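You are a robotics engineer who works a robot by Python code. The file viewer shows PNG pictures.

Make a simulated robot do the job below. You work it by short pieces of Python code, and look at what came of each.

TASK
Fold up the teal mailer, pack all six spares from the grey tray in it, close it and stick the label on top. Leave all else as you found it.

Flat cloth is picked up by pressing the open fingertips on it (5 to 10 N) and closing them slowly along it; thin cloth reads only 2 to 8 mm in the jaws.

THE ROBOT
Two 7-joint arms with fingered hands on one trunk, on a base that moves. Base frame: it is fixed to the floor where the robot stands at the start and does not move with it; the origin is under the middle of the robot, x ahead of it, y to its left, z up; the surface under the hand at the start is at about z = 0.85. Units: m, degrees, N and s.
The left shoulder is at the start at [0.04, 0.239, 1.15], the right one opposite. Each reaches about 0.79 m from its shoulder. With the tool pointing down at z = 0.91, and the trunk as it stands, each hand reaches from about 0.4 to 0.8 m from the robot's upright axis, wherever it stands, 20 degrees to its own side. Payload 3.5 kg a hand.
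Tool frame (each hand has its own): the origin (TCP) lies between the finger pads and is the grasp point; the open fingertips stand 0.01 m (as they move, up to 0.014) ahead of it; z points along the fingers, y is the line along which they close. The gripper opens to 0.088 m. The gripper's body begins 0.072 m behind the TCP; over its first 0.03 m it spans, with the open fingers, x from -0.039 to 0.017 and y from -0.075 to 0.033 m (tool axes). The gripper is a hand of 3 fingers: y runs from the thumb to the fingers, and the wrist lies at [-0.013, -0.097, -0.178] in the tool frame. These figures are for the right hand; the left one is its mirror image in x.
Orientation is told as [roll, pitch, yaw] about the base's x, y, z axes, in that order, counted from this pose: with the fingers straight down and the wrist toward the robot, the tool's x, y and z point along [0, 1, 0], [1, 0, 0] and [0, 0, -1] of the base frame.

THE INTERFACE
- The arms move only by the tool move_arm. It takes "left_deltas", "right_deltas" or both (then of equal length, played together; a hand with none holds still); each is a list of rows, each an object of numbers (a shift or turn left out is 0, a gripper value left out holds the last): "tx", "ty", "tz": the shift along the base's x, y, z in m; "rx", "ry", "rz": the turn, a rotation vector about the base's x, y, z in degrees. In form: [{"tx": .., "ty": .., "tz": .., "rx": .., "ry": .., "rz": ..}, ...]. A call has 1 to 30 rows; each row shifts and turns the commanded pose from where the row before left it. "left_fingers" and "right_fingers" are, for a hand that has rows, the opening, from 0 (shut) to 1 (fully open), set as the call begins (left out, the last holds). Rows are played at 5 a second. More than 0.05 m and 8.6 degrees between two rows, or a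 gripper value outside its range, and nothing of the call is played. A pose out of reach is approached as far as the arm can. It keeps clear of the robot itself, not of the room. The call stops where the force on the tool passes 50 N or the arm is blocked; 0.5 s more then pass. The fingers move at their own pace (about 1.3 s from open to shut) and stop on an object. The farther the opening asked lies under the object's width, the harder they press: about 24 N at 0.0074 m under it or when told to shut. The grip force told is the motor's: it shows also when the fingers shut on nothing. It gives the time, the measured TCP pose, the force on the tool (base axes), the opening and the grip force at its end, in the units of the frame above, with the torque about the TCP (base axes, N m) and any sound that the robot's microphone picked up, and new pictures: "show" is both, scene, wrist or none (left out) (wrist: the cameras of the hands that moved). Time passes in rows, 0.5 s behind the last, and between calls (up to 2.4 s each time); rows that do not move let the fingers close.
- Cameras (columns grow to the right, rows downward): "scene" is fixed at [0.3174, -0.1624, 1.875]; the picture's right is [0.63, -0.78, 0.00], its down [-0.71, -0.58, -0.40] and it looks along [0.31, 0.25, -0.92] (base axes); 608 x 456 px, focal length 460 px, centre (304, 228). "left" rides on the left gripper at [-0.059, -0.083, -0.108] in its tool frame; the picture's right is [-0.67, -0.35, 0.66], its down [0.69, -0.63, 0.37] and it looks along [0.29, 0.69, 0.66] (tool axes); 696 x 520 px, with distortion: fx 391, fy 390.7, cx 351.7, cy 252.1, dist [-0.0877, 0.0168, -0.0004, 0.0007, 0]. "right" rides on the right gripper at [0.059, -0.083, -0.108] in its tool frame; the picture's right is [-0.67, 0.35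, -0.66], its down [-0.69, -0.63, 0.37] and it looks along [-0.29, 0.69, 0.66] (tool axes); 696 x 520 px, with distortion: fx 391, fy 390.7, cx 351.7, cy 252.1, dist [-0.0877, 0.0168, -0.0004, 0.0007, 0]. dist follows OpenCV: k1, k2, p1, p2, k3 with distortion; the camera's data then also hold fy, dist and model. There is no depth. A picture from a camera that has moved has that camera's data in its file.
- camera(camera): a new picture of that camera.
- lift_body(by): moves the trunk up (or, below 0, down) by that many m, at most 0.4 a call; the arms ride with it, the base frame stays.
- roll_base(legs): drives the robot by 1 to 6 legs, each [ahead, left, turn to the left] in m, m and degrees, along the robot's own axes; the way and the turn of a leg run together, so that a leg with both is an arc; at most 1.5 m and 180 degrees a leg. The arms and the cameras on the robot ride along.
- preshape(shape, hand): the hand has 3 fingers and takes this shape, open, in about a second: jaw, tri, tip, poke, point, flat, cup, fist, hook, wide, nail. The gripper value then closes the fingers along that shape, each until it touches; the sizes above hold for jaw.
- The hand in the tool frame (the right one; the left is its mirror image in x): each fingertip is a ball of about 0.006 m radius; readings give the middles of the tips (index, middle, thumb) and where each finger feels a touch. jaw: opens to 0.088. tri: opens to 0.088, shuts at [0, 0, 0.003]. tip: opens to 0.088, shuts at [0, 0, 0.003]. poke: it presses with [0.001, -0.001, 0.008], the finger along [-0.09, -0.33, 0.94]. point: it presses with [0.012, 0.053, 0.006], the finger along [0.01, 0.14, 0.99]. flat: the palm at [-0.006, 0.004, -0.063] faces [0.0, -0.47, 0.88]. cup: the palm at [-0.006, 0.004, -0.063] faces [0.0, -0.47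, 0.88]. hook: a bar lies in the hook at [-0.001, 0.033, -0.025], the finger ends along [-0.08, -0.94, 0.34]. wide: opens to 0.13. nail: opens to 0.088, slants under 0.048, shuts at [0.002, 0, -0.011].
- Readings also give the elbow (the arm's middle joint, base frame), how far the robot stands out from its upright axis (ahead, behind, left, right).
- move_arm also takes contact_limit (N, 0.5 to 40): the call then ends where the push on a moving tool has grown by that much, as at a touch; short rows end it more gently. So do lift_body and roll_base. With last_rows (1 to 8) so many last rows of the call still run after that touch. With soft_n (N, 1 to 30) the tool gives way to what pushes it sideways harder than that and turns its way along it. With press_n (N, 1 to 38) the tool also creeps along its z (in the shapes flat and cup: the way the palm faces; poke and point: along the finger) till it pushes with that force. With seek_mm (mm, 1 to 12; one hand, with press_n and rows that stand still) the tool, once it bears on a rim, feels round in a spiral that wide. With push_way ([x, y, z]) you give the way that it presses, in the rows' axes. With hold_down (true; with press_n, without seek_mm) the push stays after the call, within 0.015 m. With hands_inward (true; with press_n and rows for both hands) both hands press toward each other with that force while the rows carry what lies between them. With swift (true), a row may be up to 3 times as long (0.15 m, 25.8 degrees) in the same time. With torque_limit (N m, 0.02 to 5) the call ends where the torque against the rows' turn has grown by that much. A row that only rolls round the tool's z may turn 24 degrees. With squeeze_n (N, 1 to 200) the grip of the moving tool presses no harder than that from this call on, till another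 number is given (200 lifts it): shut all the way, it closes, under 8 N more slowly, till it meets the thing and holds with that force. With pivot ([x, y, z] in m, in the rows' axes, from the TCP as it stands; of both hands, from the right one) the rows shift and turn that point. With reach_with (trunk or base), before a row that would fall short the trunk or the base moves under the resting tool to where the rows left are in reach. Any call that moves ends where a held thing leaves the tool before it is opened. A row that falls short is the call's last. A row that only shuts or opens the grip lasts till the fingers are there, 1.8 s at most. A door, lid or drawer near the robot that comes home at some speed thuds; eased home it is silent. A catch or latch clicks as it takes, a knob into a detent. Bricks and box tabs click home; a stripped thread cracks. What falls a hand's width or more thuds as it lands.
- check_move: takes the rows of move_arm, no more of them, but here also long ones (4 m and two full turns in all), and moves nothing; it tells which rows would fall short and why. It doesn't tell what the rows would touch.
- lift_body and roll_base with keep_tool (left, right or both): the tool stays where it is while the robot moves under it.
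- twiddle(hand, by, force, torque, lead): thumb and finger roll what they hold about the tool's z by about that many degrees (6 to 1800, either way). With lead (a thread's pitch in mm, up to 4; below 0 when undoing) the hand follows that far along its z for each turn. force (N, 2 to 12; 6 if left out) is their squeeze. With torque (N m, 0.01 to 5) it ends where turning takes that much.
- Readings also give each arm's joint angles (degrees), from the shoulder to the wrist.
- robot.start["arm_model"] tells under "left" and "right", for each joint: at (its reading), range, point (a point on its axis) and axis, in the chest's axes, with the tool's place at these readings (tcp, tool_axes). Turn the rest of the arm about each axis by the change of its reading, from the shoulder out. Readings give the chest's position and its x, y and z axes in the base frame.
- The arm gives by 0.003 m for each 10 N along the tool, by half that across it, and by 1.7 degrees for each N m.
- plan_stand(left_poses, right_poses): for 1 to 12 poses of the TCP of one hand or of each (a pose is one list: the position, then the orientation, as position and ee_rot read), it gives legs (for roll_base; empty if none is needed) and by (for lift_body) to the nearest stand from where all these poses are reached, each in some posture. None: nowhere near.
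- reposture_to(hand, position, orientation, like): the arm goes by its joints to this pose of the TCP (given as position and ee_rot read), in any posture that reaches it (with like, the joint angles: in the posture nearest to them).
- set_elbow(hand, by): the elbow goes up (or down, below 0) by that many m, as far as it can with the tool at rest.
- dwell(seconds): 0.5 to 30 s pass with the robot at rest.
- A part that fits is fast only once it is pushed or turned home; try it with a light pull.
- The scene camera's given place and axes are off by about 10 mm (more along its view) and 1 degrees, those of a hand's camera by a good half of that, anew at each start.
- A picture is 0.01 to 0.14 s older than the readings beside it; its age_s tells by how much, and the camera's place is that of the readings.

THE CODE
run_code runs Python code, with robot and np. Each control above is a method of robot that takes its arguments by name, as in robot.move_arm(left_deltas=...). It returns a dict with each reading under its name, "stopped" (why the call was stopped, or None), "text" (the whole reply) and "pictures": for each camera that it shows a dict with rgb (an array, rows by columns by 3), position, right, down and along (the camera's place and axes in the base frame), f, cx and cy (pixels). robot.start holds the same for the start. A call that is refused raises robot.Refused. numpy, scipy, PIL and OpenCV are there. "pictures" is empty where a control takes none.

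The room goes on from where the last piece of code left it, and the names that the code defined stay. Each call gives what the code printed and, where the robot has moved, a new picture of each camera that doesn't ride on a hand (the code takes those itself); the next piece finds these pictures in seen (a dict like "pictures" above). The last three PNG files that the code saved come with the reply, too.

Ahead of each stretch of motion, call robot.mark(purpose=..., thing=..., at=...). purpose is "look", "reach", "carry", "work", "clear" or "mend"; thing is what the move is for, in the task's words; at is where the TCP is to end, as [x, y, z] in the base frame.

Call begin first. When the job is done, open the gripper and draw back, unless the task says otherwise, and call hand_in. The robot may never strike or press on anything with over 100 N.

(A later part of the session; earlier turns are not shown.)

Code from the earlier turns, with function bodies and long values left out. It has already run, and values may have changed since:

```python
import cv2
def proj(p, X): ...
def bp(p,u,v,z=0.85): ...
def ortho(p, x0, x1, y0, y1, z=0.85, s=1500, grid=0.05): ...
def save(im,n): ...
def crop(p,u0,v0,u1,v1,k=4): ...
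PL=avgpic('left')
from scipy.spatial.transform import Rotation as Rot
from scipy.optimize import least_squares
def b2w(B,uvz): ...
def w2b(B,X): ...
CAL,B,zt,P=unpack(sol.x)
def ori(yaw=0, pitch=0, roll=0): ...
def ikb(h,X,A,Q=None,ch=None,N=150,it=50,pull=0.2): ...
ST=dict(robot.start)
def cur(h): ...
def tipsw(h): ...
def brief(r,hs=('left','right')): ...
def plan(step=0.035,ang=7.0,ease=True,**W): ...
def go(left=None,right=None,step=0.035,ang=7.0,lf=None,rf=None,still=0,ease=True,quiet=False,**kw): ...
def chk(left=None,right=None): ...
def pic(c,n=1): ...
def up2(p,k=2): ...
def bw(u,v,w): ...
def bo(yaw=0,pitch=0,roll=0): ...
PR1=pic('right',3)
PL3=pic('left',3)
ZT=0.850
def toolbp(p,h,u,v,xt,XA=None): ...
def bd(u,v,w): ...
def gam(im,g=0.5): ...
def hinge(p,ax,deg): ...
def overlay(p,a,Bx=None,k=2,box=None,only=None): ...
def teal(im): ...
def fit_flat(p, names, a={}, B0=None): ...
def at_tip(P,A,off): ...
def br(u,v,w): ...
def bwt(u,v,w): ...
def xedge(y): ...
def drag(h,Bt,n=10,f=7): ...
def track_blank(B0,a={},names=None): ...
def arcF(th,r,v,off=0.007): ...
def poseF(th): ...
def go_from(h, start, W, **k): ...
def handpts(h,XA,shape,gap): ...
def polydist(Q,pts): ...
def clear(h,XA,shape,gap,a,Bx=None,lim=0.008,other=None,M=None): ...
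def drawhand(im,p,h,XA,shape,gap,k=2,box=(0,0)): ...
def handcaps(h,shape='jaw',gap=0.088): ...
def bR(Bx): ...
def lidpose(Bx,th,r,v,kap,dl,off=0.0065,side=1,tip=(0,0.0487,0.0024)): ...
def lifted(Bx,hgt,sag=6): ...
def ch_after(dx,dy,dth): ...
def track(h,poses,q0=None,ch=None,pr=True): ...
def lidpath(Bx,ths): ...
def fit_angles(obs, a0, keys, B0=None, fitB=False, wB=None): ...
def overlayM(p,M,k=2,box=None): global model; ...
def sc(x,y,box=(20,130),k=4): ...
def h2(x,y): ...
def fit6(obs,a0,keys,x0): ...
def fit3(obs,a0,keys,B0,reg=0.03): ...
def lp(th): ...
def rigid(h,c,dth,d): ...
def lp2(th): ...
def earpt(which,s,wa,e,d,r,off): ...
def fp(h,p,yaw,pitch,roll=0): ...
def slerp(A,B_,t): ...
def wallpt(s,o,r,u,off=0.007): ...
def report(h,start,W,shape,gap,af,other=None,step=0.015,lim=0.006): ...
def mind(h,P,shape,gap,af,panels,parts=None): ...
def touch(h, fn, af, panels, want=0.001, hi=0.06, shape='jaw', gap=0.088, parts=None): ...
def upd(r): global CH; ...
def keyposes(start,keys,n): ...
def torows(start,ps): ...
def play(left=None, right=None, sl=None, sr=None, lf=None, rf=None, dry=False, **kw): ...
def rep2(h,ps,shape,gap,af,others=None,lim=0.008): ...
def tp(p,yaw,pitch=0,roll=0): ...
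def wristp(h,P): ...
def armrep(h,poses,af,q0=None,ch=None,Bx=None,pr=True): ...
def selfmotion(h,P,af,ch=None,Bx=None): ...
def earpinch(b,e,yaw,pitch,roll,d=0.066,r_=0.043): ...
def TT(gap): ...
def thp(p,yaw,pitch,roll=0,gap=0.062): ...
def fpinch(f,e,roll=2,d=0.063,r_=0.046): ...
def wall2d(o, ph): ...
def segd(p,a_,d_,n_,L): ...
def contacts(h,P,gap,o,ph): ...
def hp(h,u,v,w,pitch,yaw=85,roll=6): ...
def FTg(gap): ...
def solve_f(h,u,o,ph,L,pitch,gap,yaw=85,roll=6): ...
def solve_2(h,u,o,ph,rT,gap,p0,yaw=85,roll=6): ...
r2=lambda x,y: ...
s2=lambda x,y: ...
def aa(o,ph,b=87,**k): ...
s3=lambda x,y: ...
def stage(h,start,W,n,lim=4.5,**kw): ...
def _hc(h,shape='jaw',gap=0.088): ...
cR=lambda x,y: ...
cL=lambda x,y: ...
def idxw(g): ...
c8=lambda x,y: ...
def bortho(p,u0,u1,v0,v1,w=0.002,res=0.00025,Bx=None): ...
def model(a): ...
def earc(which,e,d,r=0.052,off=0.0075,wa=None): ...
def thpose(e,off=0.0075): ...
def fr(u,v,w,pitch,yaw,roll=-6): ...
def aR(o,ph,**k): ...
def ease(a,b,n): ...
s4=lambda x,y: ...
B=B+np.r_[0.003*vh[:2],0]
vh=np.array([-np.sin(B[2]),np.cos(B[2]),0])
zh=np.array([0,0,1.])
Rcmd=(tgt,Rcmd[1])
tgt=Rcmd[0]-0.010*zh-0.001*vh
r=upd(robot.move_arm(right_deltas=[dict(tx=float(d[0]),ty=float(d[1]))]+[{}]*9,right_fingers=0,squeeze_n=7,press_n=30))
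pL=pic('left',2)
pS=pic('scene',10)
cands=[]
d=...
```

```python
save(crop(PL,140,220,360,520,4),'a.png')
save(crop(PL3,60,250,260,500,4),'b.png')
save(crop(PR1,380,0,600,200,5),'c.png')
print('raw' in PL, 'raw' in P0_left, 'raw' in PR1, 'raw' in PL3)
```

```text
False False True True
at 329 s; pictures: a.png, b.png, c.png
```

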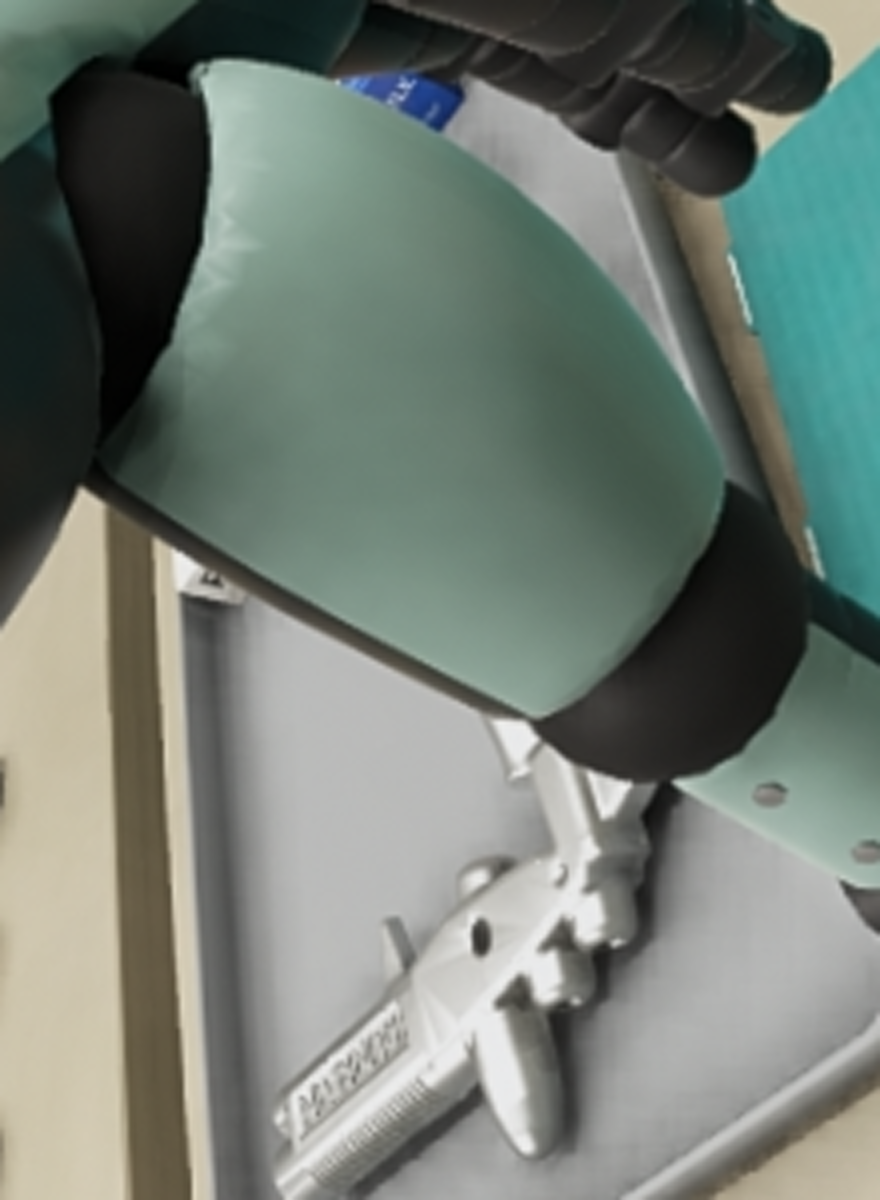

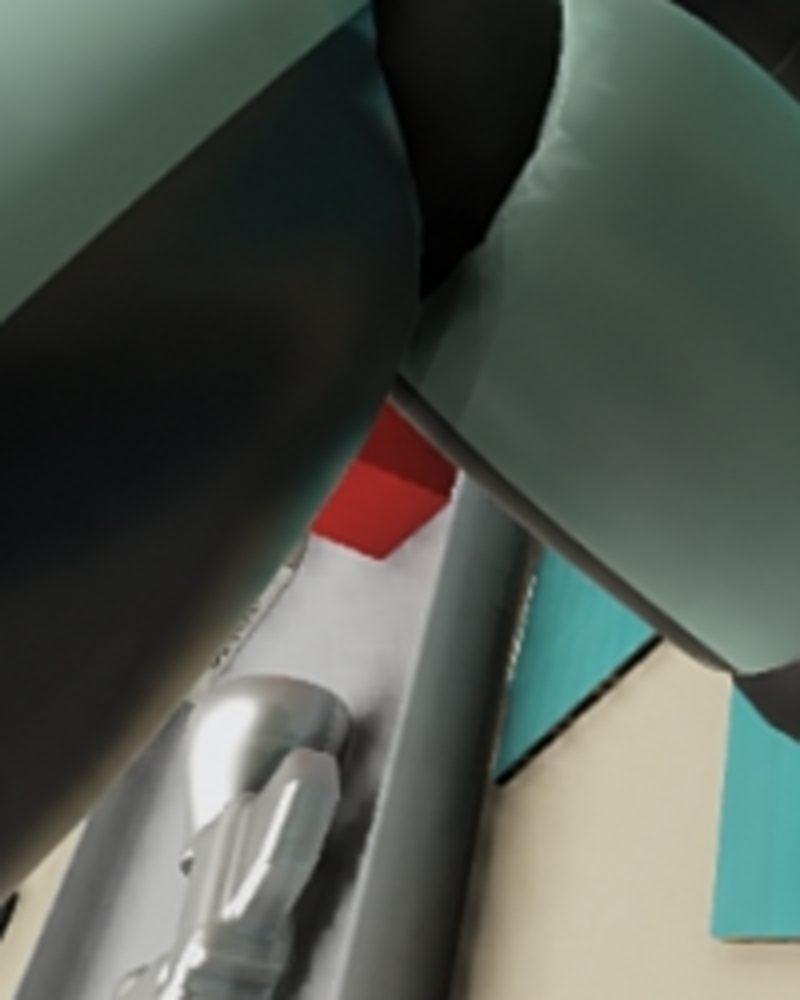

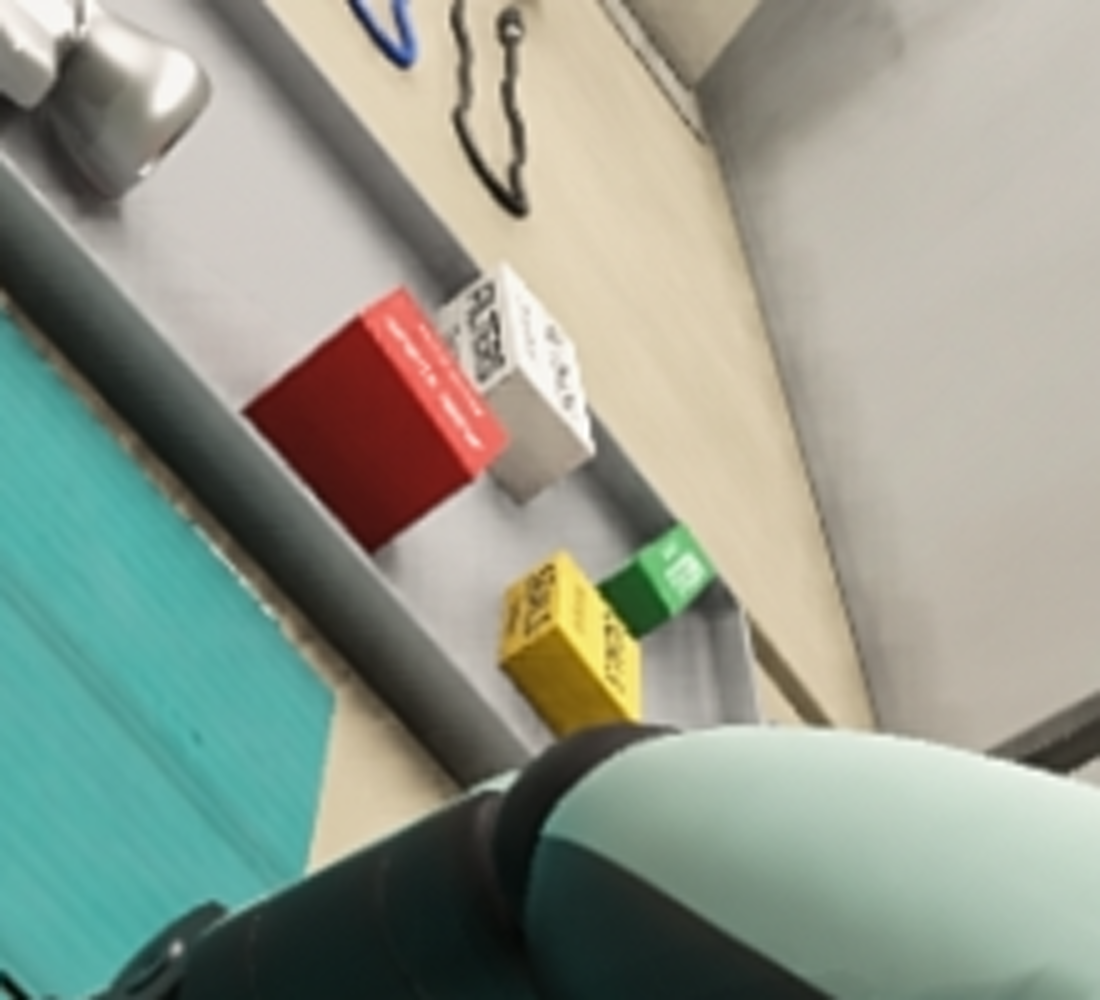

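```python
pT=pS
S6=lambda x,y:(0+x/6-.5,35+y/6-.5)
R5=lambda x,y:(380+x/5-.5,0+y/5-.5)
# corner code: (sx,sy,top)
obsC={
'red':[(pT,(-1,1,1),S6(615,522)),(pT,(1,1,1),S6(713,477)),(pT,(1,-1,1),S6(757,553)),(pT,(-1,-1,1),S6(660,598)),(pT,(-1,-1,0),S6(692,641)),(pT,(1,-1,0),S6(783,595)),
       (PR1,(-1,-1,1),R5(360,314)),(PR1,(1,-1,1),R5(472,482)),(PR1,(-1,1,1),R5(403,287)),(PR1,(1,1,1),R5(510,440)),(PR1,(-1,-1,0),R5(243,412)),(PR1,(1,-1,0),R5(370,553))],
'yellow':[(pT,(-1,1,1),S6(756,378)),(pT,(1,1,1),S6(824,329)),(pT,(1,-1,1),S6(892,393)),(pT,(-1,-1,1),S6(826,443)),(pT,(-1,-1,0),S6(833,464)),(pT,(1,-1,0),S6(899,414)),
       (PR1,(-1,-1,1),R5(556,632)),(PR1,(-1,1,1),R5(562,552)),(PR1,(1,1,1),R5(640,645)),(PR1,(-1,-1,0),R5(500,660)),(PR1,(-1,1,0),R5(506,592))],
'blue':[(pT,(-1,1,1),S6(890,262)),(pT,(1,1,1),S6(938,209)),(pT,(1,-1,1),S6(998,246)),(pT,(-1,-1,0),S6(970,342)),(pT,(1,-1,0),S6(1016,292))],
'white':[(pT,(-1,1,1),S6(499,277)),(pT,(1,1,1),S6(562,221)),(pT,(1,-1,1),S6(672,285)),(pT,(-1,-1,1),S6(610,345)),(pT,(-1,-1,0),S6(633,378)),(pT,(1,-1,0),S6(690,320)),
       (PR1,(-1,-1,1),R5(520,358)),(PR1,(-1,1,1),R5(503,263)),(PR1,(1,1,1),R5(575,345)),(PR1,(1,-1,1),R5(595,453)),(PR1,(1,-1,0),R5(525,502))],
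'green':[(pT,(-1,1,1),S6(686,125)),(pT,(1,1,1),S6(724,105)),(pT,(1,-1,1),S6(785,238)),(pT,(-1,-1,1),S6(746,257)),(pT,(-1,-1,0),S6(756,281)),(pT,(1,-1,0),S6(795,263)),
       (PR1,(-1,-1,1),R5(636,556)),(PR1,(1,-1,1),R5(675,612)),(PR1,(-1,1,1),R5(681,523)),(PR1,(1,1,1),R5(715,572)),(PR1,(-1,-1,0),R5(595,587)),(PR1,(1,-1,0),R5(637,638))]}
ZF=0.853
def corner(c,s,zf=None):
    x,y,th,a,b,h=c; co,si=np.cos(np.radians(th)),np.sin(np.radians(th)); lx,ly=s[0]*a/2,s[1]*b/2
    return np.array([x+co*lx-si*ly,y+si*lx+co*ly,(ZF if zf is None else zf)+s[2]*h])
def fitc(obs,c0,pr=True):
    f=lambda c:np.concatenate([(proj(p,corner(c,s)[None])[0]-uv) for p,s,uv in obs])
    s=least_squares(f,c0,x_scale=[.001,.001,1,.001,.001,.001]); 
    if pr: print(s.x.round(4),'res',np.abs(s.fun.reshape(-1,2)).max(1).round(1))
    return s.x
IT={}
for n,c0 in dict(red=(0.56,0.68),yellow=(0.67,0.70),blue=(0.75,0.70),white=(0.65,0.82),green=(0.73,0.83)).items():
    print(n); 
    fitc([o for o in obsC[n] if o[0] is pT],[*c0,0,.04,.04,.03])
    IT[n]=fitc(obsC[n],[*c0,0,.04,.04,.03])
for nm,xy in dict(NL=(18,655),FL=(745,78),FR=(1135,352),NR=(402,990)).items():
    print(nm,bp(pT,*S6(*xy),0.87).round(3))
im=ortho(pT,0.30,0.82,0.58,0.92,0.875,2000); save(im,'o.png')
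```

```text
red
[  0.5584   0.6809 -18.3733   0.0454   0.0481   0.0331] res [0.4 0.1 0.2 0.1 0.3 0.1]
[  0.5599   0.68   -17.9613   0.0471   0.0493   0.0319] res [0.8 0.8 1.2 0.9 0.3 1.1 0.4 0.6 0.5 0.9 2.4 0.9]
yellow
[ 0.6591  0.7106 -6.145   0.0387  0.052   0.0142] res [0.1 0.2 0.2 0.4 0.3 0.4]
[ 0.6588  0.7053 -4.4459  0.0381  0.0468  0.0148] res [1.7 1.7 0.5 0.7 1.3 1.  1.5 0.8 0.5 2.6 2.9]
blue
[0.7402 0.7078 5.6834 0.0348 0.0363 0.0322] res [0.2 0.4 0.2 0.1 0.2]
[0.7402 0.7078 5.6834 0.0348 0.0363 0.0322] res [0.2 0.4 0.2 0.1 0.2]
white
[0.6279 0.8333 5.2471 0.0406 0.0702 0.0238] res [0.1 0.1 0.1 0.1 0.2 0.2]
[0.6297 0.834  3.7392 0.0404 0.0717 0.0204] res [1.  0.8 0.9 0.8 0.3 0.6 0.6 1.5 0.5 0.4 2.5]
green
[ 7.15100e-01  8.31700e-01 -2.41292e+01  2.00000e-02  9.12000e-02
  1.60000e-02] res [0.4 0.5 0.4 0.3 0.3 0.3]
[ 7.1790e-01  8.3210e-01 -2.4854e+01  2.1200e-02  9.2500e-02  1.2000e-02] res [0.9 1.5 1.2 0.5 0.7 1.  0.2 0.8 1.4 1.2 1.8 0.9]
NL [0.336 0.878 0.87 ]
FL [0.762 0.874 0.87 ]
FR [0.762 0.61  0.87 ]
NR [0.335 0.616 0.87 ]
at 329 s; pictures: o.png
```

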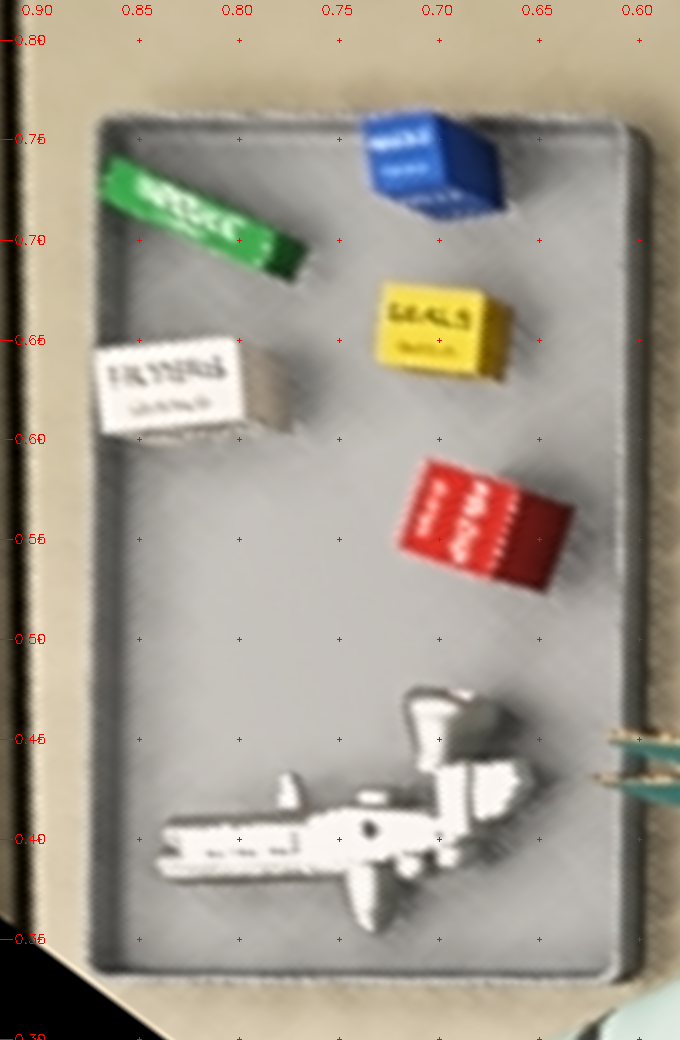

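```python
aB=dict(f=90,b=90,l=0,t=0,efL=90,efR=90,ebL=90,ebR=90,oL=90,oR=90,sL=90,sR=90,iL=90,iR=90,dL=0,dR=0)
im=overlay(pS,aB,B,4,(40,150,260,400),only=['front','back','lid','tuck','d','o']); save(im,'s.png')
save(crop(pS,40,150,260,400,4),'s0.png')
```

```text
at 329 s; pictures: s.png, s0.png
```

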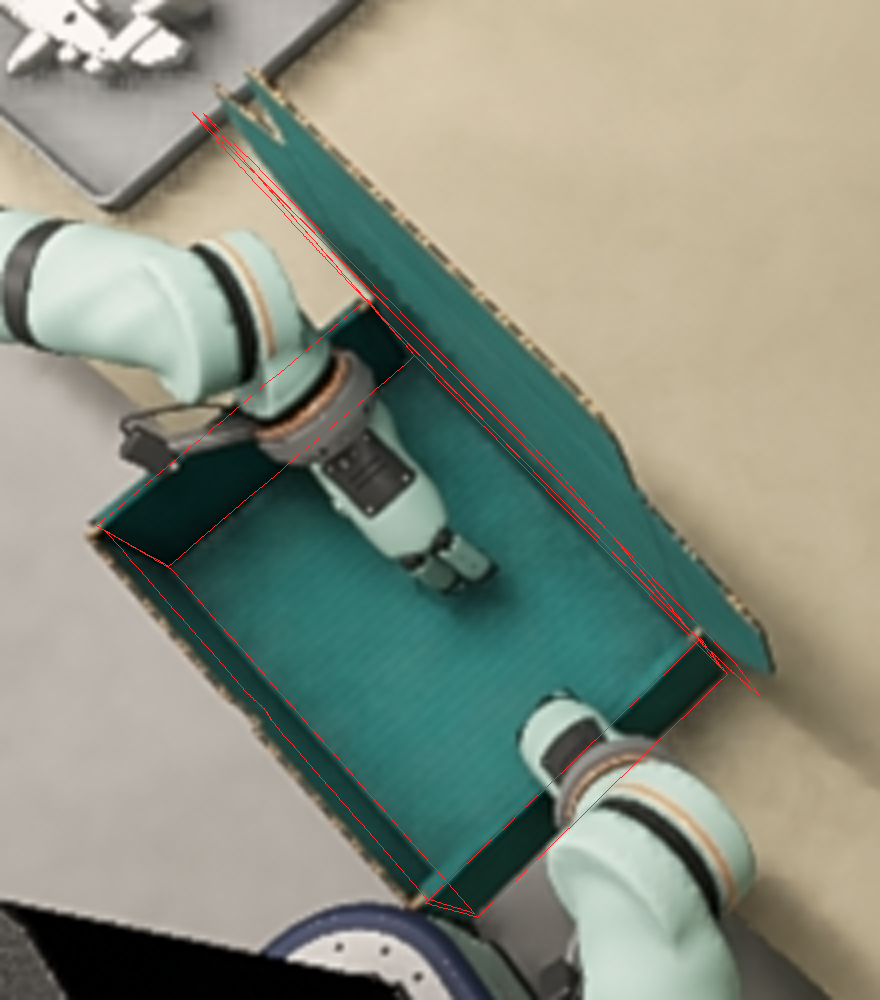

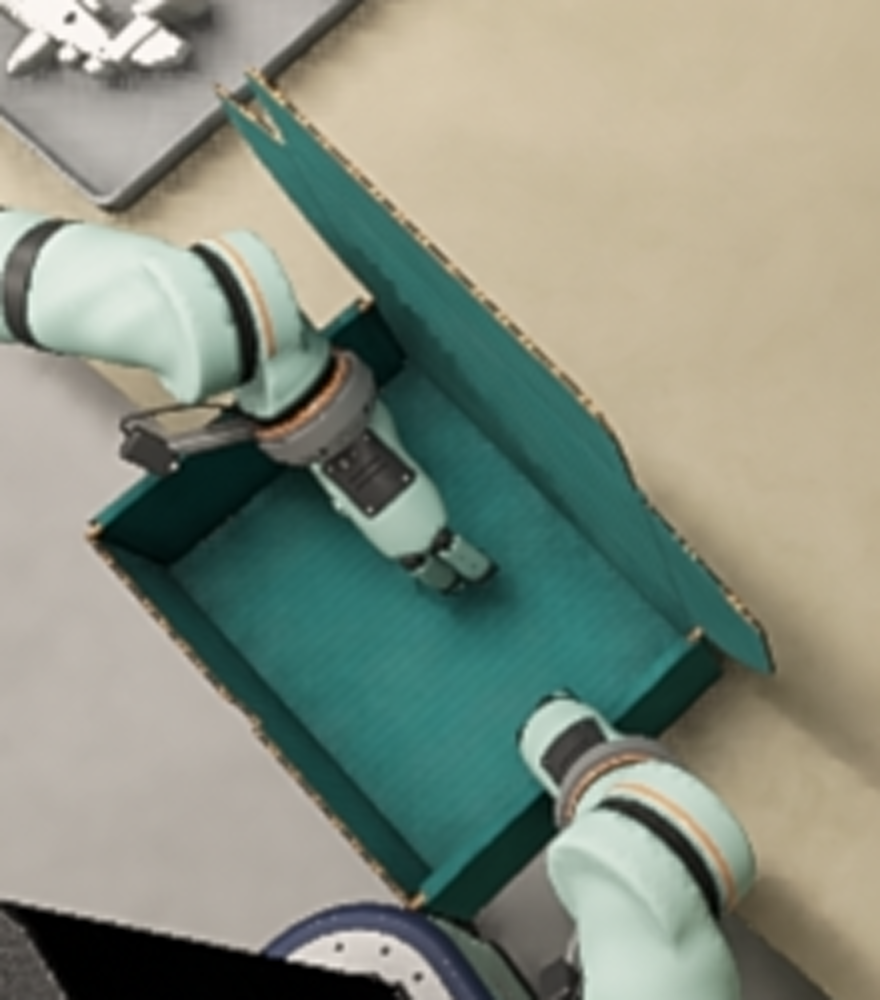

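```python
c4=lambda x,y:sc(x,y,(40,150),4)
obs=[(pS,'front',5,c4(97,542)),(pS,'front',1,c4(412,906)),(pS,'oL',1,c4(92,527)),(pS,'oL',2,c4(360,300)),(pS,'oR',1,c4(426,908)),(pS,'oR',2,c4(703,640)),(pS,'oR',3,c4(724,677)),(pS,'oR',0,c4(475,917)),
     (pS,'dL',5,c4(218,88)),(pS,'dR',5,c4(757,628)),(pS,'dR',4,c4(773,668)),(pS,'tuck',5,c4(246,73)),(pS,'tuck',3,c4(590,400))]
aB,B1=fit3(obs,aB,['f','b','l','t','dL','dR'],B)
save(overlay(pS,aB,B1,4,(40,150,260,400),only=['front','back','lid','tuck','d','o']),'s.png')
for k in robot.start: 
    if k not in('pictures','arm_model','text'): print(k,robot.start[k])
```

```text
[0.2793 0.2683] -4.41 {'f': 86.3, 'b': 91.6, 'l': -4.4, 't': -15.9, 'efL': 90, 'efR': 90, 'ebL': 90, 'ebR': 90, 'oL': 90, 'oR': 90, 'sL': 90, 'sR': 90, 'iL': 90, 'iR': 90, 'dL': -12.2, 'dR': -10.7} res [1.3 1.  0.3 0.3 1.1 1.5 1.  0.1 0.9 1.  1.  1.3 1.3]
stopped None
clock 0.0
left_position [0.3137, 0.4651, 1.0437]
left_ee_rot [-0.1, 0.1, -0.1]
left_force [0.1, -0.9, -0.1]
left_wrist_torque [0.0, 0.0, -0.01]
left_finger_gap 0.0875
left_grasp_force 0.0
left_shape jaw
left_fingertips [[-0.0048, 0.0492, 0.0024], [0.0097, 0.0498, 0.0031], [0.0003, -0.0494, 0.0008]]
left_joint angles [-40.9, 73.4, 66.2, 129.3, 112.7, -87.0, 42.2]
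left_elbow [-0.0505, 0.5247, 1.1289]
right_position [0.467, 0.0116, 1.0395]
right_ee_rot [0.0, 0.1, -0.1]
right_force [-0.9, 0.3, -0.5]
right_wrist_torque [0.05, -0.01, 0.02]
right_finger_gap 0.0875
right_grasp_force 0.0
right_shape jaw
right_fingertips [[0.0054, 0.049, 0.0018], [-0.0093, 0.0497, 0.0036], [0.0, -0.0501, 0.0013]]
right_joint angles [138.5, 36.7, -112.6, 111.6, -115.5, 66.8, -92.5]
right_elbow [0.302, -0.2415, 1.3684]
trunk travel left (down, up) [-0.225, 0.23]
robot x, y, heading [0.001, -0.0018, 0.0]
stands out [0.531, 0.23, 0.588, 0.308]
chest position [0.0141, 0.0028, 1.1487]
chest axes [[0.9899, -0.0002, -0.1416], [0.0, 1.0, -0.0017], [0.1416, 0.0017, 0.9899]]
at 329 s; pictures: s.png
```

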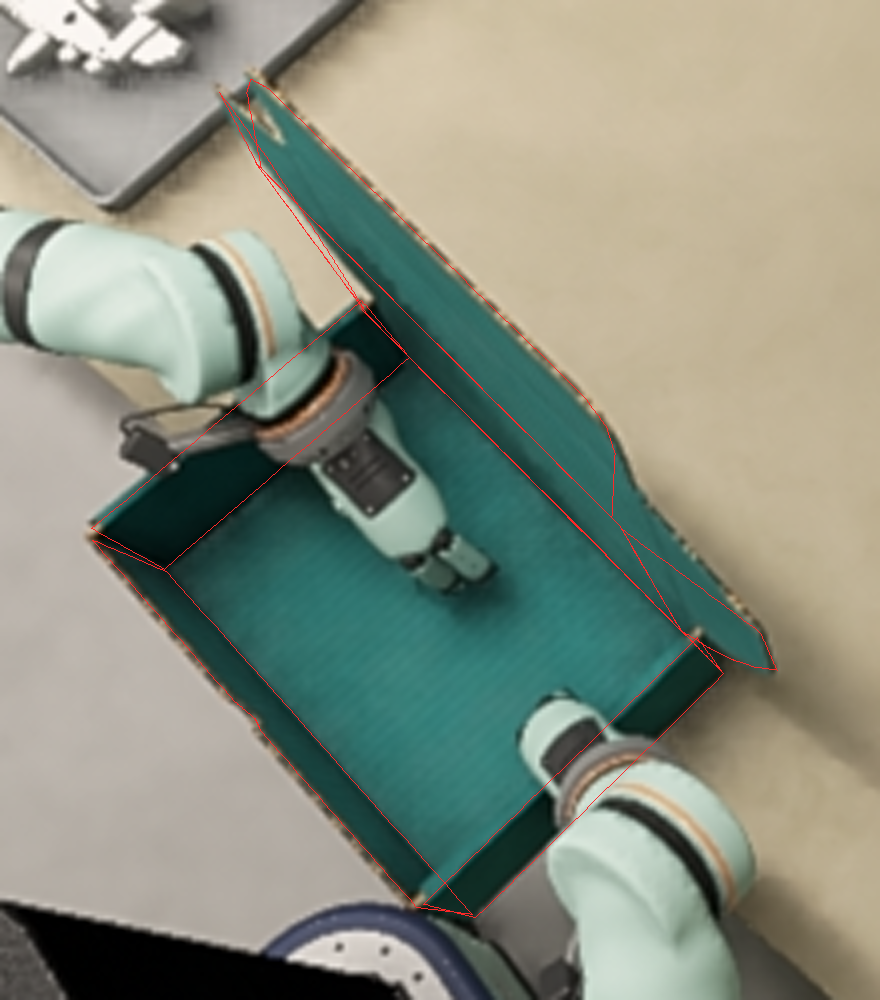

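```python
B=B1.copy()
aB.update(b=90,l=-8,t=0,dL=0,dR=0)
def chest(x,y,th):
    Rz=Rot.from_euler('z',th,degrees=True).as_matrix()
    return (np.array([x,y,0])+Rz@np.array([0.0135,0,1.1485]),Rz@Rot.from_euler('y',8.1,degrees=True).as_matrix())
stand=(0.0,0.45,-12); chn=chest(*stand)
Bn=np.array([0.42,0.35,np.radians(-12)])
def bwn(u,v,w,Bx=None): return b2w(Bn if Bx is None else Bx,[u,v,ZT+w])
q0=[40,60,-40,95,100,-60,0]
tests=dict(green=((0.717,0.832,0.865),ori(-24.5)),white=((0.629,0.833,0.868),ori(4.5)),blue=((0.74,0.708,0.875),ori(-84,0,22)),blue0=((0.74,0.708,0.875),ori(5.7,0,0)),yellow=((0.659,0.71,0.866),ori(-5)),red=((0.559,0.68,0.875),ori(-18)),silver=((0.40,0.72,0.868),ori(0)),
  box1=(bwn(0.04,0.09,0.02),ori(-12)),box2=(bwn(-0.055,0.0,0.015),ori(-12)),box3=(bwn(-0.03,0.09,0.02),ori(-102)),box4=(bwn(-0.02,-0.05,0.02),ori(-12)))
for k,(X,A) in tests.items():
    Q,e,m,el=ikb('left',np.array(X),A,[q0],ch=chn,it=60,pull=0.1)
    w=wristp('left',(np.array(X),A)); sh=chn[0]+chn[1]@np.array([0.026,0.239,0.005])
    print(k,Q[0].round().astype(int),'err',e.round(3),'mar',m.round(),'elbow',el[0].round(2),'reach',np.linalg.norm(w-sh).round(3))
XR,AR=cur('right'); rel=w2b(B,XR); print('R in box',rel-[0,0,ZT], 'yaw rel',ST['right_ee_rot'][2]-np.degrees(B[2]))
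print(ST['left_position'],ST['left_force'],ST['right_force'])
```

```text
green [ 54  59 -27  39 103 -66 -18] err [0.] mar [37.] elbow [0.35 0.84 1.07] reach 0.594
white [ 33  80 -34  87  75 -57  54] err [0.] mar [57.] elbow [0.26 0.93 1.1 ] reach 0.483
blue [ 65  45 -19  28 109 -83 -78] err [0.] mar [26.] elbow [0.39 0.76 1.07] reach 0.609
blue0 [ 60  54 -44  60  69 -68  56] err [0.] mar [58.] elbow [0.37 0.81 1.07] reach 0.563
yellow [ 46  67 -40  87  71 -65  57] err [0.] mar [57.] elbow [0.32 0.88 1.07] reach 0.49
red [ 34  78 -36 112  70 -62  58] err [0.] mar [32.] elbow [0.27 0.92 1.09] reach 0.397
silver [-11  92 -10 144  49 -72 103] err [0.] mar [0.] elbow [0.17 0.97 1.15] reach 0.245
box1 [  54   37  -53  118   64 -116  111] err [0.] mar [26.] elbow [0.36 0.74 0.99] reach 0.379
box2 [  31    3  -47  122   47 -147  109] err [0.] mar [17.] elbow [0.23 0.62 0.87] reach 0.353
box3 [ 52  51 -49 115 104 -75  -7] err [0.] mar [29.] elbow [0.35 0.81 1.02] reach 0.393
box4 [  50    6  -54  108   59 -142  123] err [0.] mar [22.] elbow [0.31 0.6  0.93] reach 0.41
R in box [ 0.01451364 -0.1417291   0.0145    ] yaw rel 89.31455019951822
[0.3116, 0.2932, 0.8632] [3.7, 1.7, 14.3] [-3.6, -2.4, 31.4]
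at 329 s; pictures: none, as the robot has not moved
```

```python
for g in (0.02,0.05):
    for c in handcaps('left','jaw',g): print(g,c[0],np.round(c[1],3),np.round(c[2],3),c[3])
```

```text
0.02 itip [-0.005  0.016  0.002] [-0.005  0.02  -0.01 ] 0.006
0.02 idx [-0.005  0.02  -0.01 ] [-0.005  0.027 -0.027] 0.007
0.02 idx [-0.005  0.027 -0.027] [-0.01  0.03 -0.06] 0.008
0.02 ttip [-0.    -0.016  0.002] [-0.    -0.021 -0.016] 0.0065
0.02 thm [-0.    -0.021 -0.016] [-0.    -0.025 -0.043] 0.0085
0.02 thm [-0.    -0.025 -0.043] [ 0.002 -0.018 -0.078] 0.014
0.02 mtip [0.009 0.016 0.003] [ 0.01   0.024 -0.008] 0.006
0.02 mid [ 0.01   0.024 -0.008] [ 0.012  0.039 -0.03 ] 0.007
0.02 mid [ 0.012  0.039 -0.03 ] [ 0.01   0.027 -0.066] 0.008
0.02 palm [-0.006  0.022 -0.068] [-0.    -0.04  -0.108] 0.015
0.02 palm [ 0.01   0.019 -0.072] [ 0.022 -0.04  -0.108] 0.015
0.02 flange [ 0.013 -0.062 -0.131] [ 0.013 -0.07  -0.142] 0.036
0.02 wrist [ 0.013 -0.097 -0.178] [ 0.013 -0.097 -0.178] 0.052
0.02 cam [-0.064 -0.096 -0.12 ] [-0.064 -0.096 -0.12 ] 0.021
0.02 cam [-0.06  -0.091 -0.12 ] [-0.02  -0.07  -0.135] 0.007
0.05 itip [-0.005  0.031  0.002] [-0.005  0.033 -0.011] 0.006
0.05 idx [-0.005  0.033 -0.011] [-0.005  0.036 -0.029] 0.007
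0.05 idx [-0.005  0.036 -0.029] [-0.01  0.03 -0.06] 0.008
0.05 ttip [-0.    -0.031  0.002] [-0.    -0.03  -0.017] 0.0065
0.05 thm [-0.    -0.03  -0.017] [-0.    -0.031 -0.043] 0.0085
0.05 thm [-0.    -0.031 -0.043] [ 0.002 -0.018 -0.078] 0.014
0.05 mtip [0.009 0.031 0.003] [ 0.01   0.039 -0.008] 0.006
0.05 mid [ 0.01   0.039 -0.008] [ 0.012  0.048 -0.03 ] 0.007
0.05 mid [ 0.012  0.048 -0.03 ] [ 0.01   0.027 -0.066] 0.008
0.05 palm [-0.006  0.022 -0.068] [-0.    -0.04  -0.108] 0.015
0.05 palm [ 0.01   0.019 -0.072] [ 0.022 -0.04  -0.108] 0.015
0.05 flange [ 0.013 -0.062 -0.131] [ 0.013 -0.07  -0.142] 0.036
0.05 wrist [ 0.013 -0.097 -0.178] [ 0.013 -0.097 -0.178] 0.052
0.05 cam [-0.064 -0.096 -0.12 ] [-0.064 -0.096 -0.12 ] 0.021
0.05 cam [-0.06  -0.091 -0.12 ] [-0.02  -0.07  -0.135] 0.007
at 329 s; pictures: none, as the robot has not moved
```

```python
def ride(P,s0,s1):
    # pose P carried from robot stand s0 to s1
    Rz=Rot.from_euler('z',s1[2]-s0[2],degrees=True).as_matrix()
    return (np.array([s1[0],s1[1],0])+Rz@(P[0]-[s0[0],s0[1],0]),Rz@P[1])
s_now=ST['robot x, y, heading']
Lpost=(np.array([0.585,0.85,1.01]),ori(-20)); Lpre=ride(Lpost,stand,s_now); print(Lpre[0])
XL,AL=cur('left'); XR,AR=cur('right')
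n=17
WL=keyposes((XL,AL),[(1,(XL+[0,0,0.012],AL)),(4,(XL+[0,0.012,0.098],AL)),(6,(XL+[0.0,0.07,0.125],ori(-84,0,2))),(12,(np.array([0.385,0.56,1.01]),ori(-42))),(16,(Lpre[0]-[0.008,0.01,0],ori(-21))),(17,Lpre)],n)
Rup=(XR+[0,0,0.012],AR)   # relative to the commanded pose: takes the 31 N off
fr_=np.r_[0,0,0,0,0.5-0.5*np.cos(np.pi*np.arange(1,14)/13)]
Bs=[B+(Bn-B)*f for f in fr_]
WR=[]
for i,Bx in enumerate(Bs):
    X=b2w(Bx,rel); X[2]=XR[2]+0.012*min(1,(i+1)/2)
    WR.append((X,Rot.from_euler('z',Bx[2]-B[2]).as_matrix()@AR))
for i in range(n):
    c=clear('left',WL[i],'jaw',0.04,aB,Bx=Bs[i],lim=0.015,other=('right',WR[i],'jaw',0.015))
    print(i+1,WL[i][0].round(3),c)
play(left=WL,right=WR,dry=True)
q=armrep('left',WL[::3]+[WL[-1]],aB,Bx=Bn)
```

```text
[0.40994703 0.67047792 1.01      ]
1 [0.312 0.293 0.875] {}
2 [0.312 0.297 0.904] {}
3 [0.312 0.301 0.933] {}
4 [0.312 0.305 0.961] {}
5 [0.312 0.334 0.975] {}
6 [0.312 0.363 0.988] {}
7 [0.324 0.396 0.992] {}
8 [0.336 0.429 0.995] {}
9 [0.348 0.462 0.999] {}
10 [0.361 0.494 1.003] {}
11 [0.373 0.527 1.006] {}
12 [0.385 0.56  1.01 ] {}
13 [0.389 0.585 1.01 ] {}
14 [0.393 0.61  1.01 ] {}
15 [0.398 0.635 1.01 ] {}
16 [0.402 0.66  1.01 ] {}
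17 [0.41 0.67 1.01] {}
left rows 17 max step 0.035 7.0
right rows 17 max step 0.018 0.9
every row is in reach
left fingertips at the last pose, as now bent (base frame): [[0.427, 0.659, 1.001], [0.431, 0.672, 1.001], [0.39, 0.676, 1.002]]
right fingertips at the last pose, as now bent (base frame): [[0.403, 0.218, 0.862], [0.417, 0.216, 0.864], [0.404, 0.198, 0.864]]
   [0.312 0.293 0.875] [ 52  54 -46 106 107 -73 -16] err 0.0 mar 38 elb [0.17 0.63 1.04] front 77 table 151
   [0.312 0.305 0.961] [ 60  61 -43 110 119 -80  -9] err 0.0 mar 34 elb [0.18 0.65 1.09] front 158 table 204
   [0.324 0.396 0.992] [ 52  78 -34 114 122 -74  -3] err 0.0 mar 30 elb [0.13 0.71 1.13] oL 194 table 256
   [0.361 0.494 1.003] [ 41  90 -28 108 123 -67  -1] err 0.0 mar 36 elb [0.08 0.74 1.16] oL 214 table 281
   [0.389 0.585 1.01 ] [ 33  98 -24 100 123 -61   2] err 0.0 mar 41 elb [0.05 0.75 1.19] oL 249 table 293
   [0.402 0.66  1.01 ] [ 26 103 -24  93 123 -55   6] err 0.0 mar 41 elb [0.03 0.75 1.21] oL 279 table 293
   [0.41 0.67 1.01] [ 28 101 -24  90 120 -57   9] err 0.0 mar 44 elb [0.04 0.75 1.2 ] oL 282 table 293
at 329 s; pictures: scene
```

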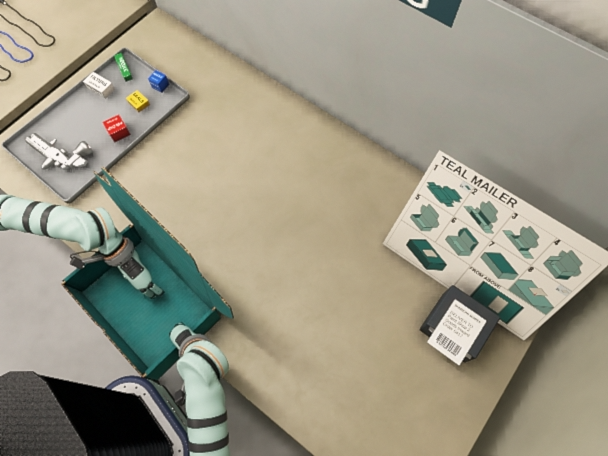

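```python
robot.mark(purpose='carry',thing='teal mailer, fully onto the table',at=WR[-1][0].round(4).tolist())
r=play(left=WL,right=WR,lf=0.48,rf=0,squeeze_n=200)
print(r.get('right_fingertips'))
pS=pic('scene',4); pL=pic('left',2)
save(overlay(pS,aB,Bn,4,(60,110,280,360),only=['front','back','lid','tuck','d','o']),'s.png')
save(cv2.resize(gam(pL['rgb'],0.8),None,fx=1.6,fy=1.6,interpolation=cv2.INTER_CUBIC),'l.png')
```

```text
left rows 17 max step 0.035 7.0
right rows 17 max step 0.018 0.9
t 333.8 stopped: None
  left [0.4104, 0.6697, 1.0056] [-0.1, 0.2, -18.0] F [-0.4, -0.5, 0.3] gap 0.043 grip 0.1 q [33, 105, -33, 93, 122, -52, 8]
  right [0.4065, 0.2071, 0.8657] [-5.8, 0.5, 77.9] F [-1.6, -1.4, 6.0] gap 0.0103 grip 23.7 q [68, 14, -41, 62, 93, -82, -23]
  | right_touch: [[0.0034, 0.0061, 0.0018], [-0.0088, 0.0076, 0.0021], [-0.0001, -0.0029, 0.0012]]
  | left joints allow a turn about the tool's z of: [80.0, -110.0]
  | right joints allow a turn about the tool's z of: [120.0, -30.0]
   miss left [ 0.5 -0.8 -4.4] 0.3
   miss right [  1.8  -1.3 -10.8] 1.0
[[0.0036, 0.0089, 0.0021], [-0.0091, 0.0115, 0.0021], [-0.0019, -0.006, 0.0011]]
at 334 s; pictures: scene, s.png, l.png
```

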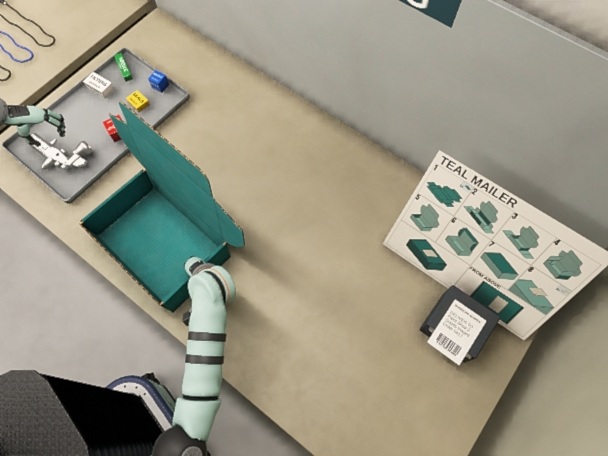

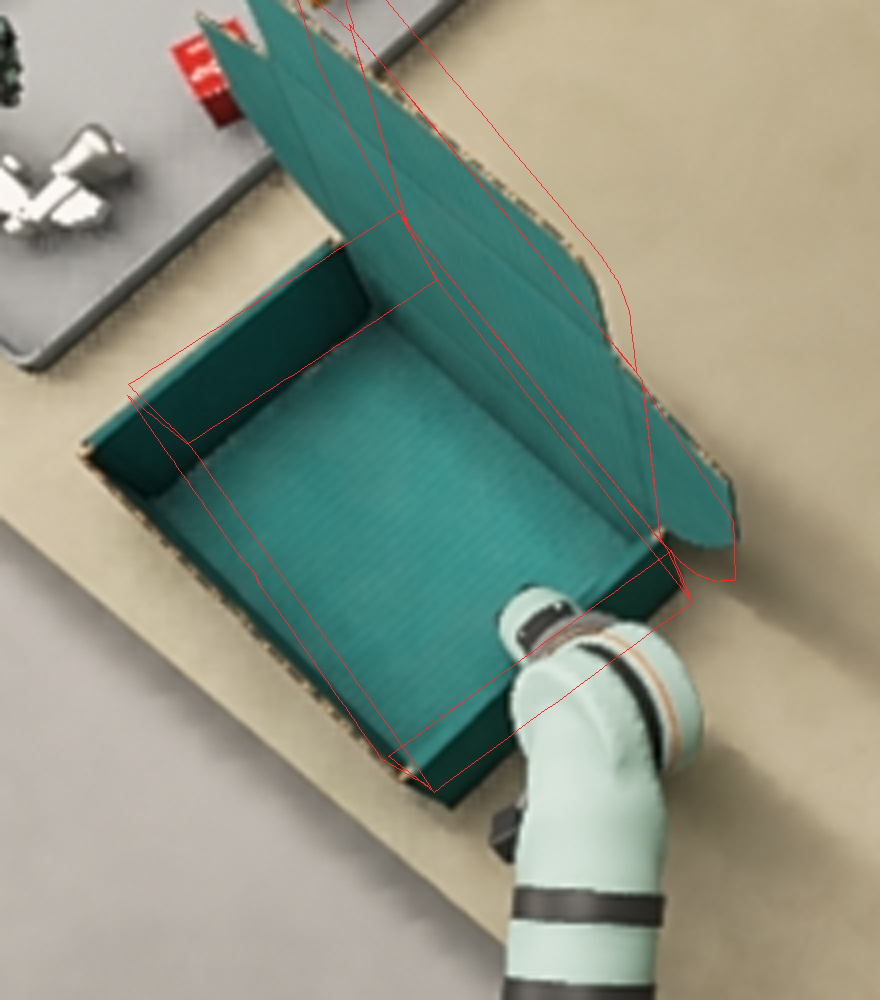

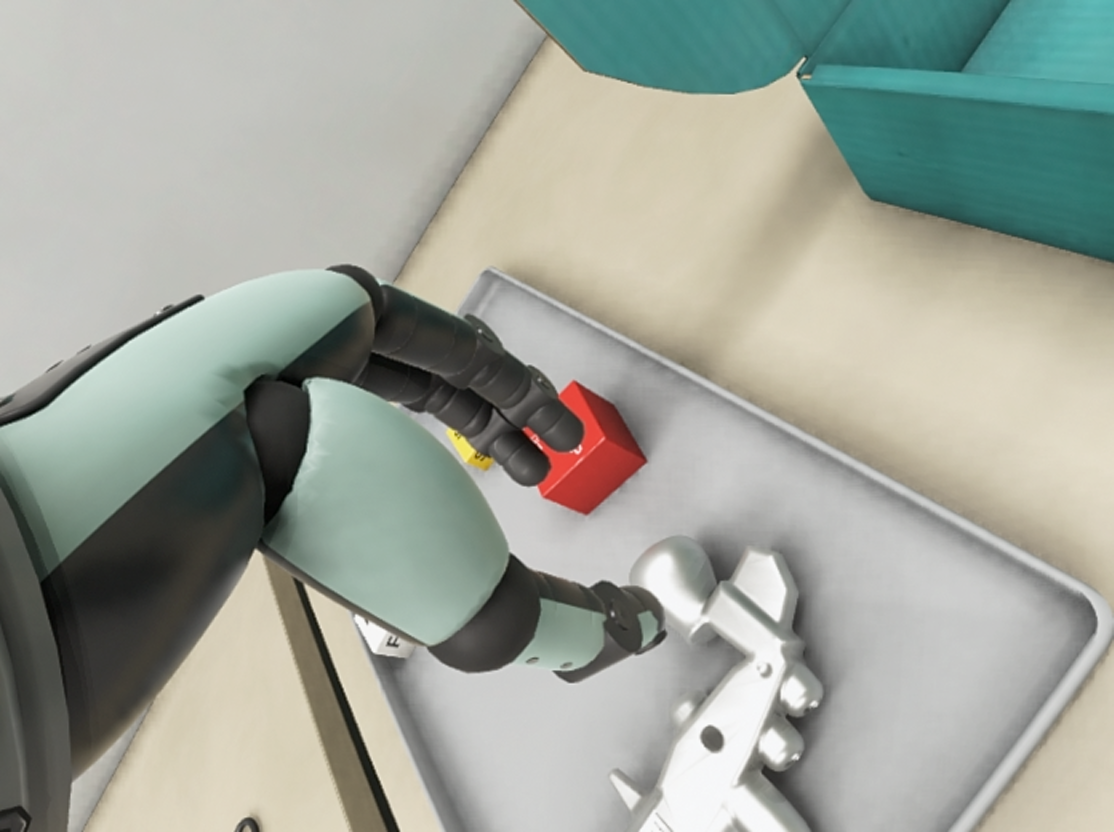

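```python
pLs=pL; pSs=pS
stand=(0.0,0.44,-12)
s_now=ST['robot x, y, heading']; th=np.radians(s_now[2]); d=np.array(stand[:2])-s_now[:2]
leg=[float(d[0]*np.cos(th)+d[1]*np.sin(th)),float(-d[0]*np.sin(th)+d[1]*np.cos(th)),float(stand[2]-s_now[2])]; print(leg)
robot.mark(purpose='reach',thing='spares in the grey tray',at=ride(cur('left'),s_now,stand)[0].round(3).tolist())
r=upd(robot.roll_base(legs=[leg],keep_tool='right')); brief(r); print(r['robot x, y, heading'],r['stands out'])
pS=pic('scene',4); pL=pic('left',3)
save(cv2.resize(pS['rgb'],None,fx=2,fy=2,interpolation=cv2.INTER_CUBIC),'s.png')
save(cv2.resize(gam(pL['rgb'],0.8),None,fx=2,fy=2,interpolation=cv2.INTER_CUBIC),'l.png')
```

```text
[0.12639772185462528, 0.2134566604956631, -1.8000000000000007]
t 339.3 stopped: None
  left [0.5865, 0.8422, 1.0054] [-0.2, 0.3, -19.6] F [0.6, 0.1, 0.2] gap 0.043 grip 0.0 q [33, 105, -33, 93, 122, -52, 8]
  right [0.4062, 0.2109, 0.8668] [-6.1, 0.4, 77.5] F [-0.3, -1.1, 6.3] gap 0.0103 grip 24.5 q [40, 49, -31, 111, 105, -87, -17]
  | right_touch: [[0.004, 0.0062, 0.0021], [-0.0102, 0.008, 0.0014], [0.0004, -0.0027, 0.0013]]
[0.0002, 0.439, -12.0] [0.547, 0.259, 0.607, 0.509]
at 339 s; pictures: scene, s.png, l.png
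```

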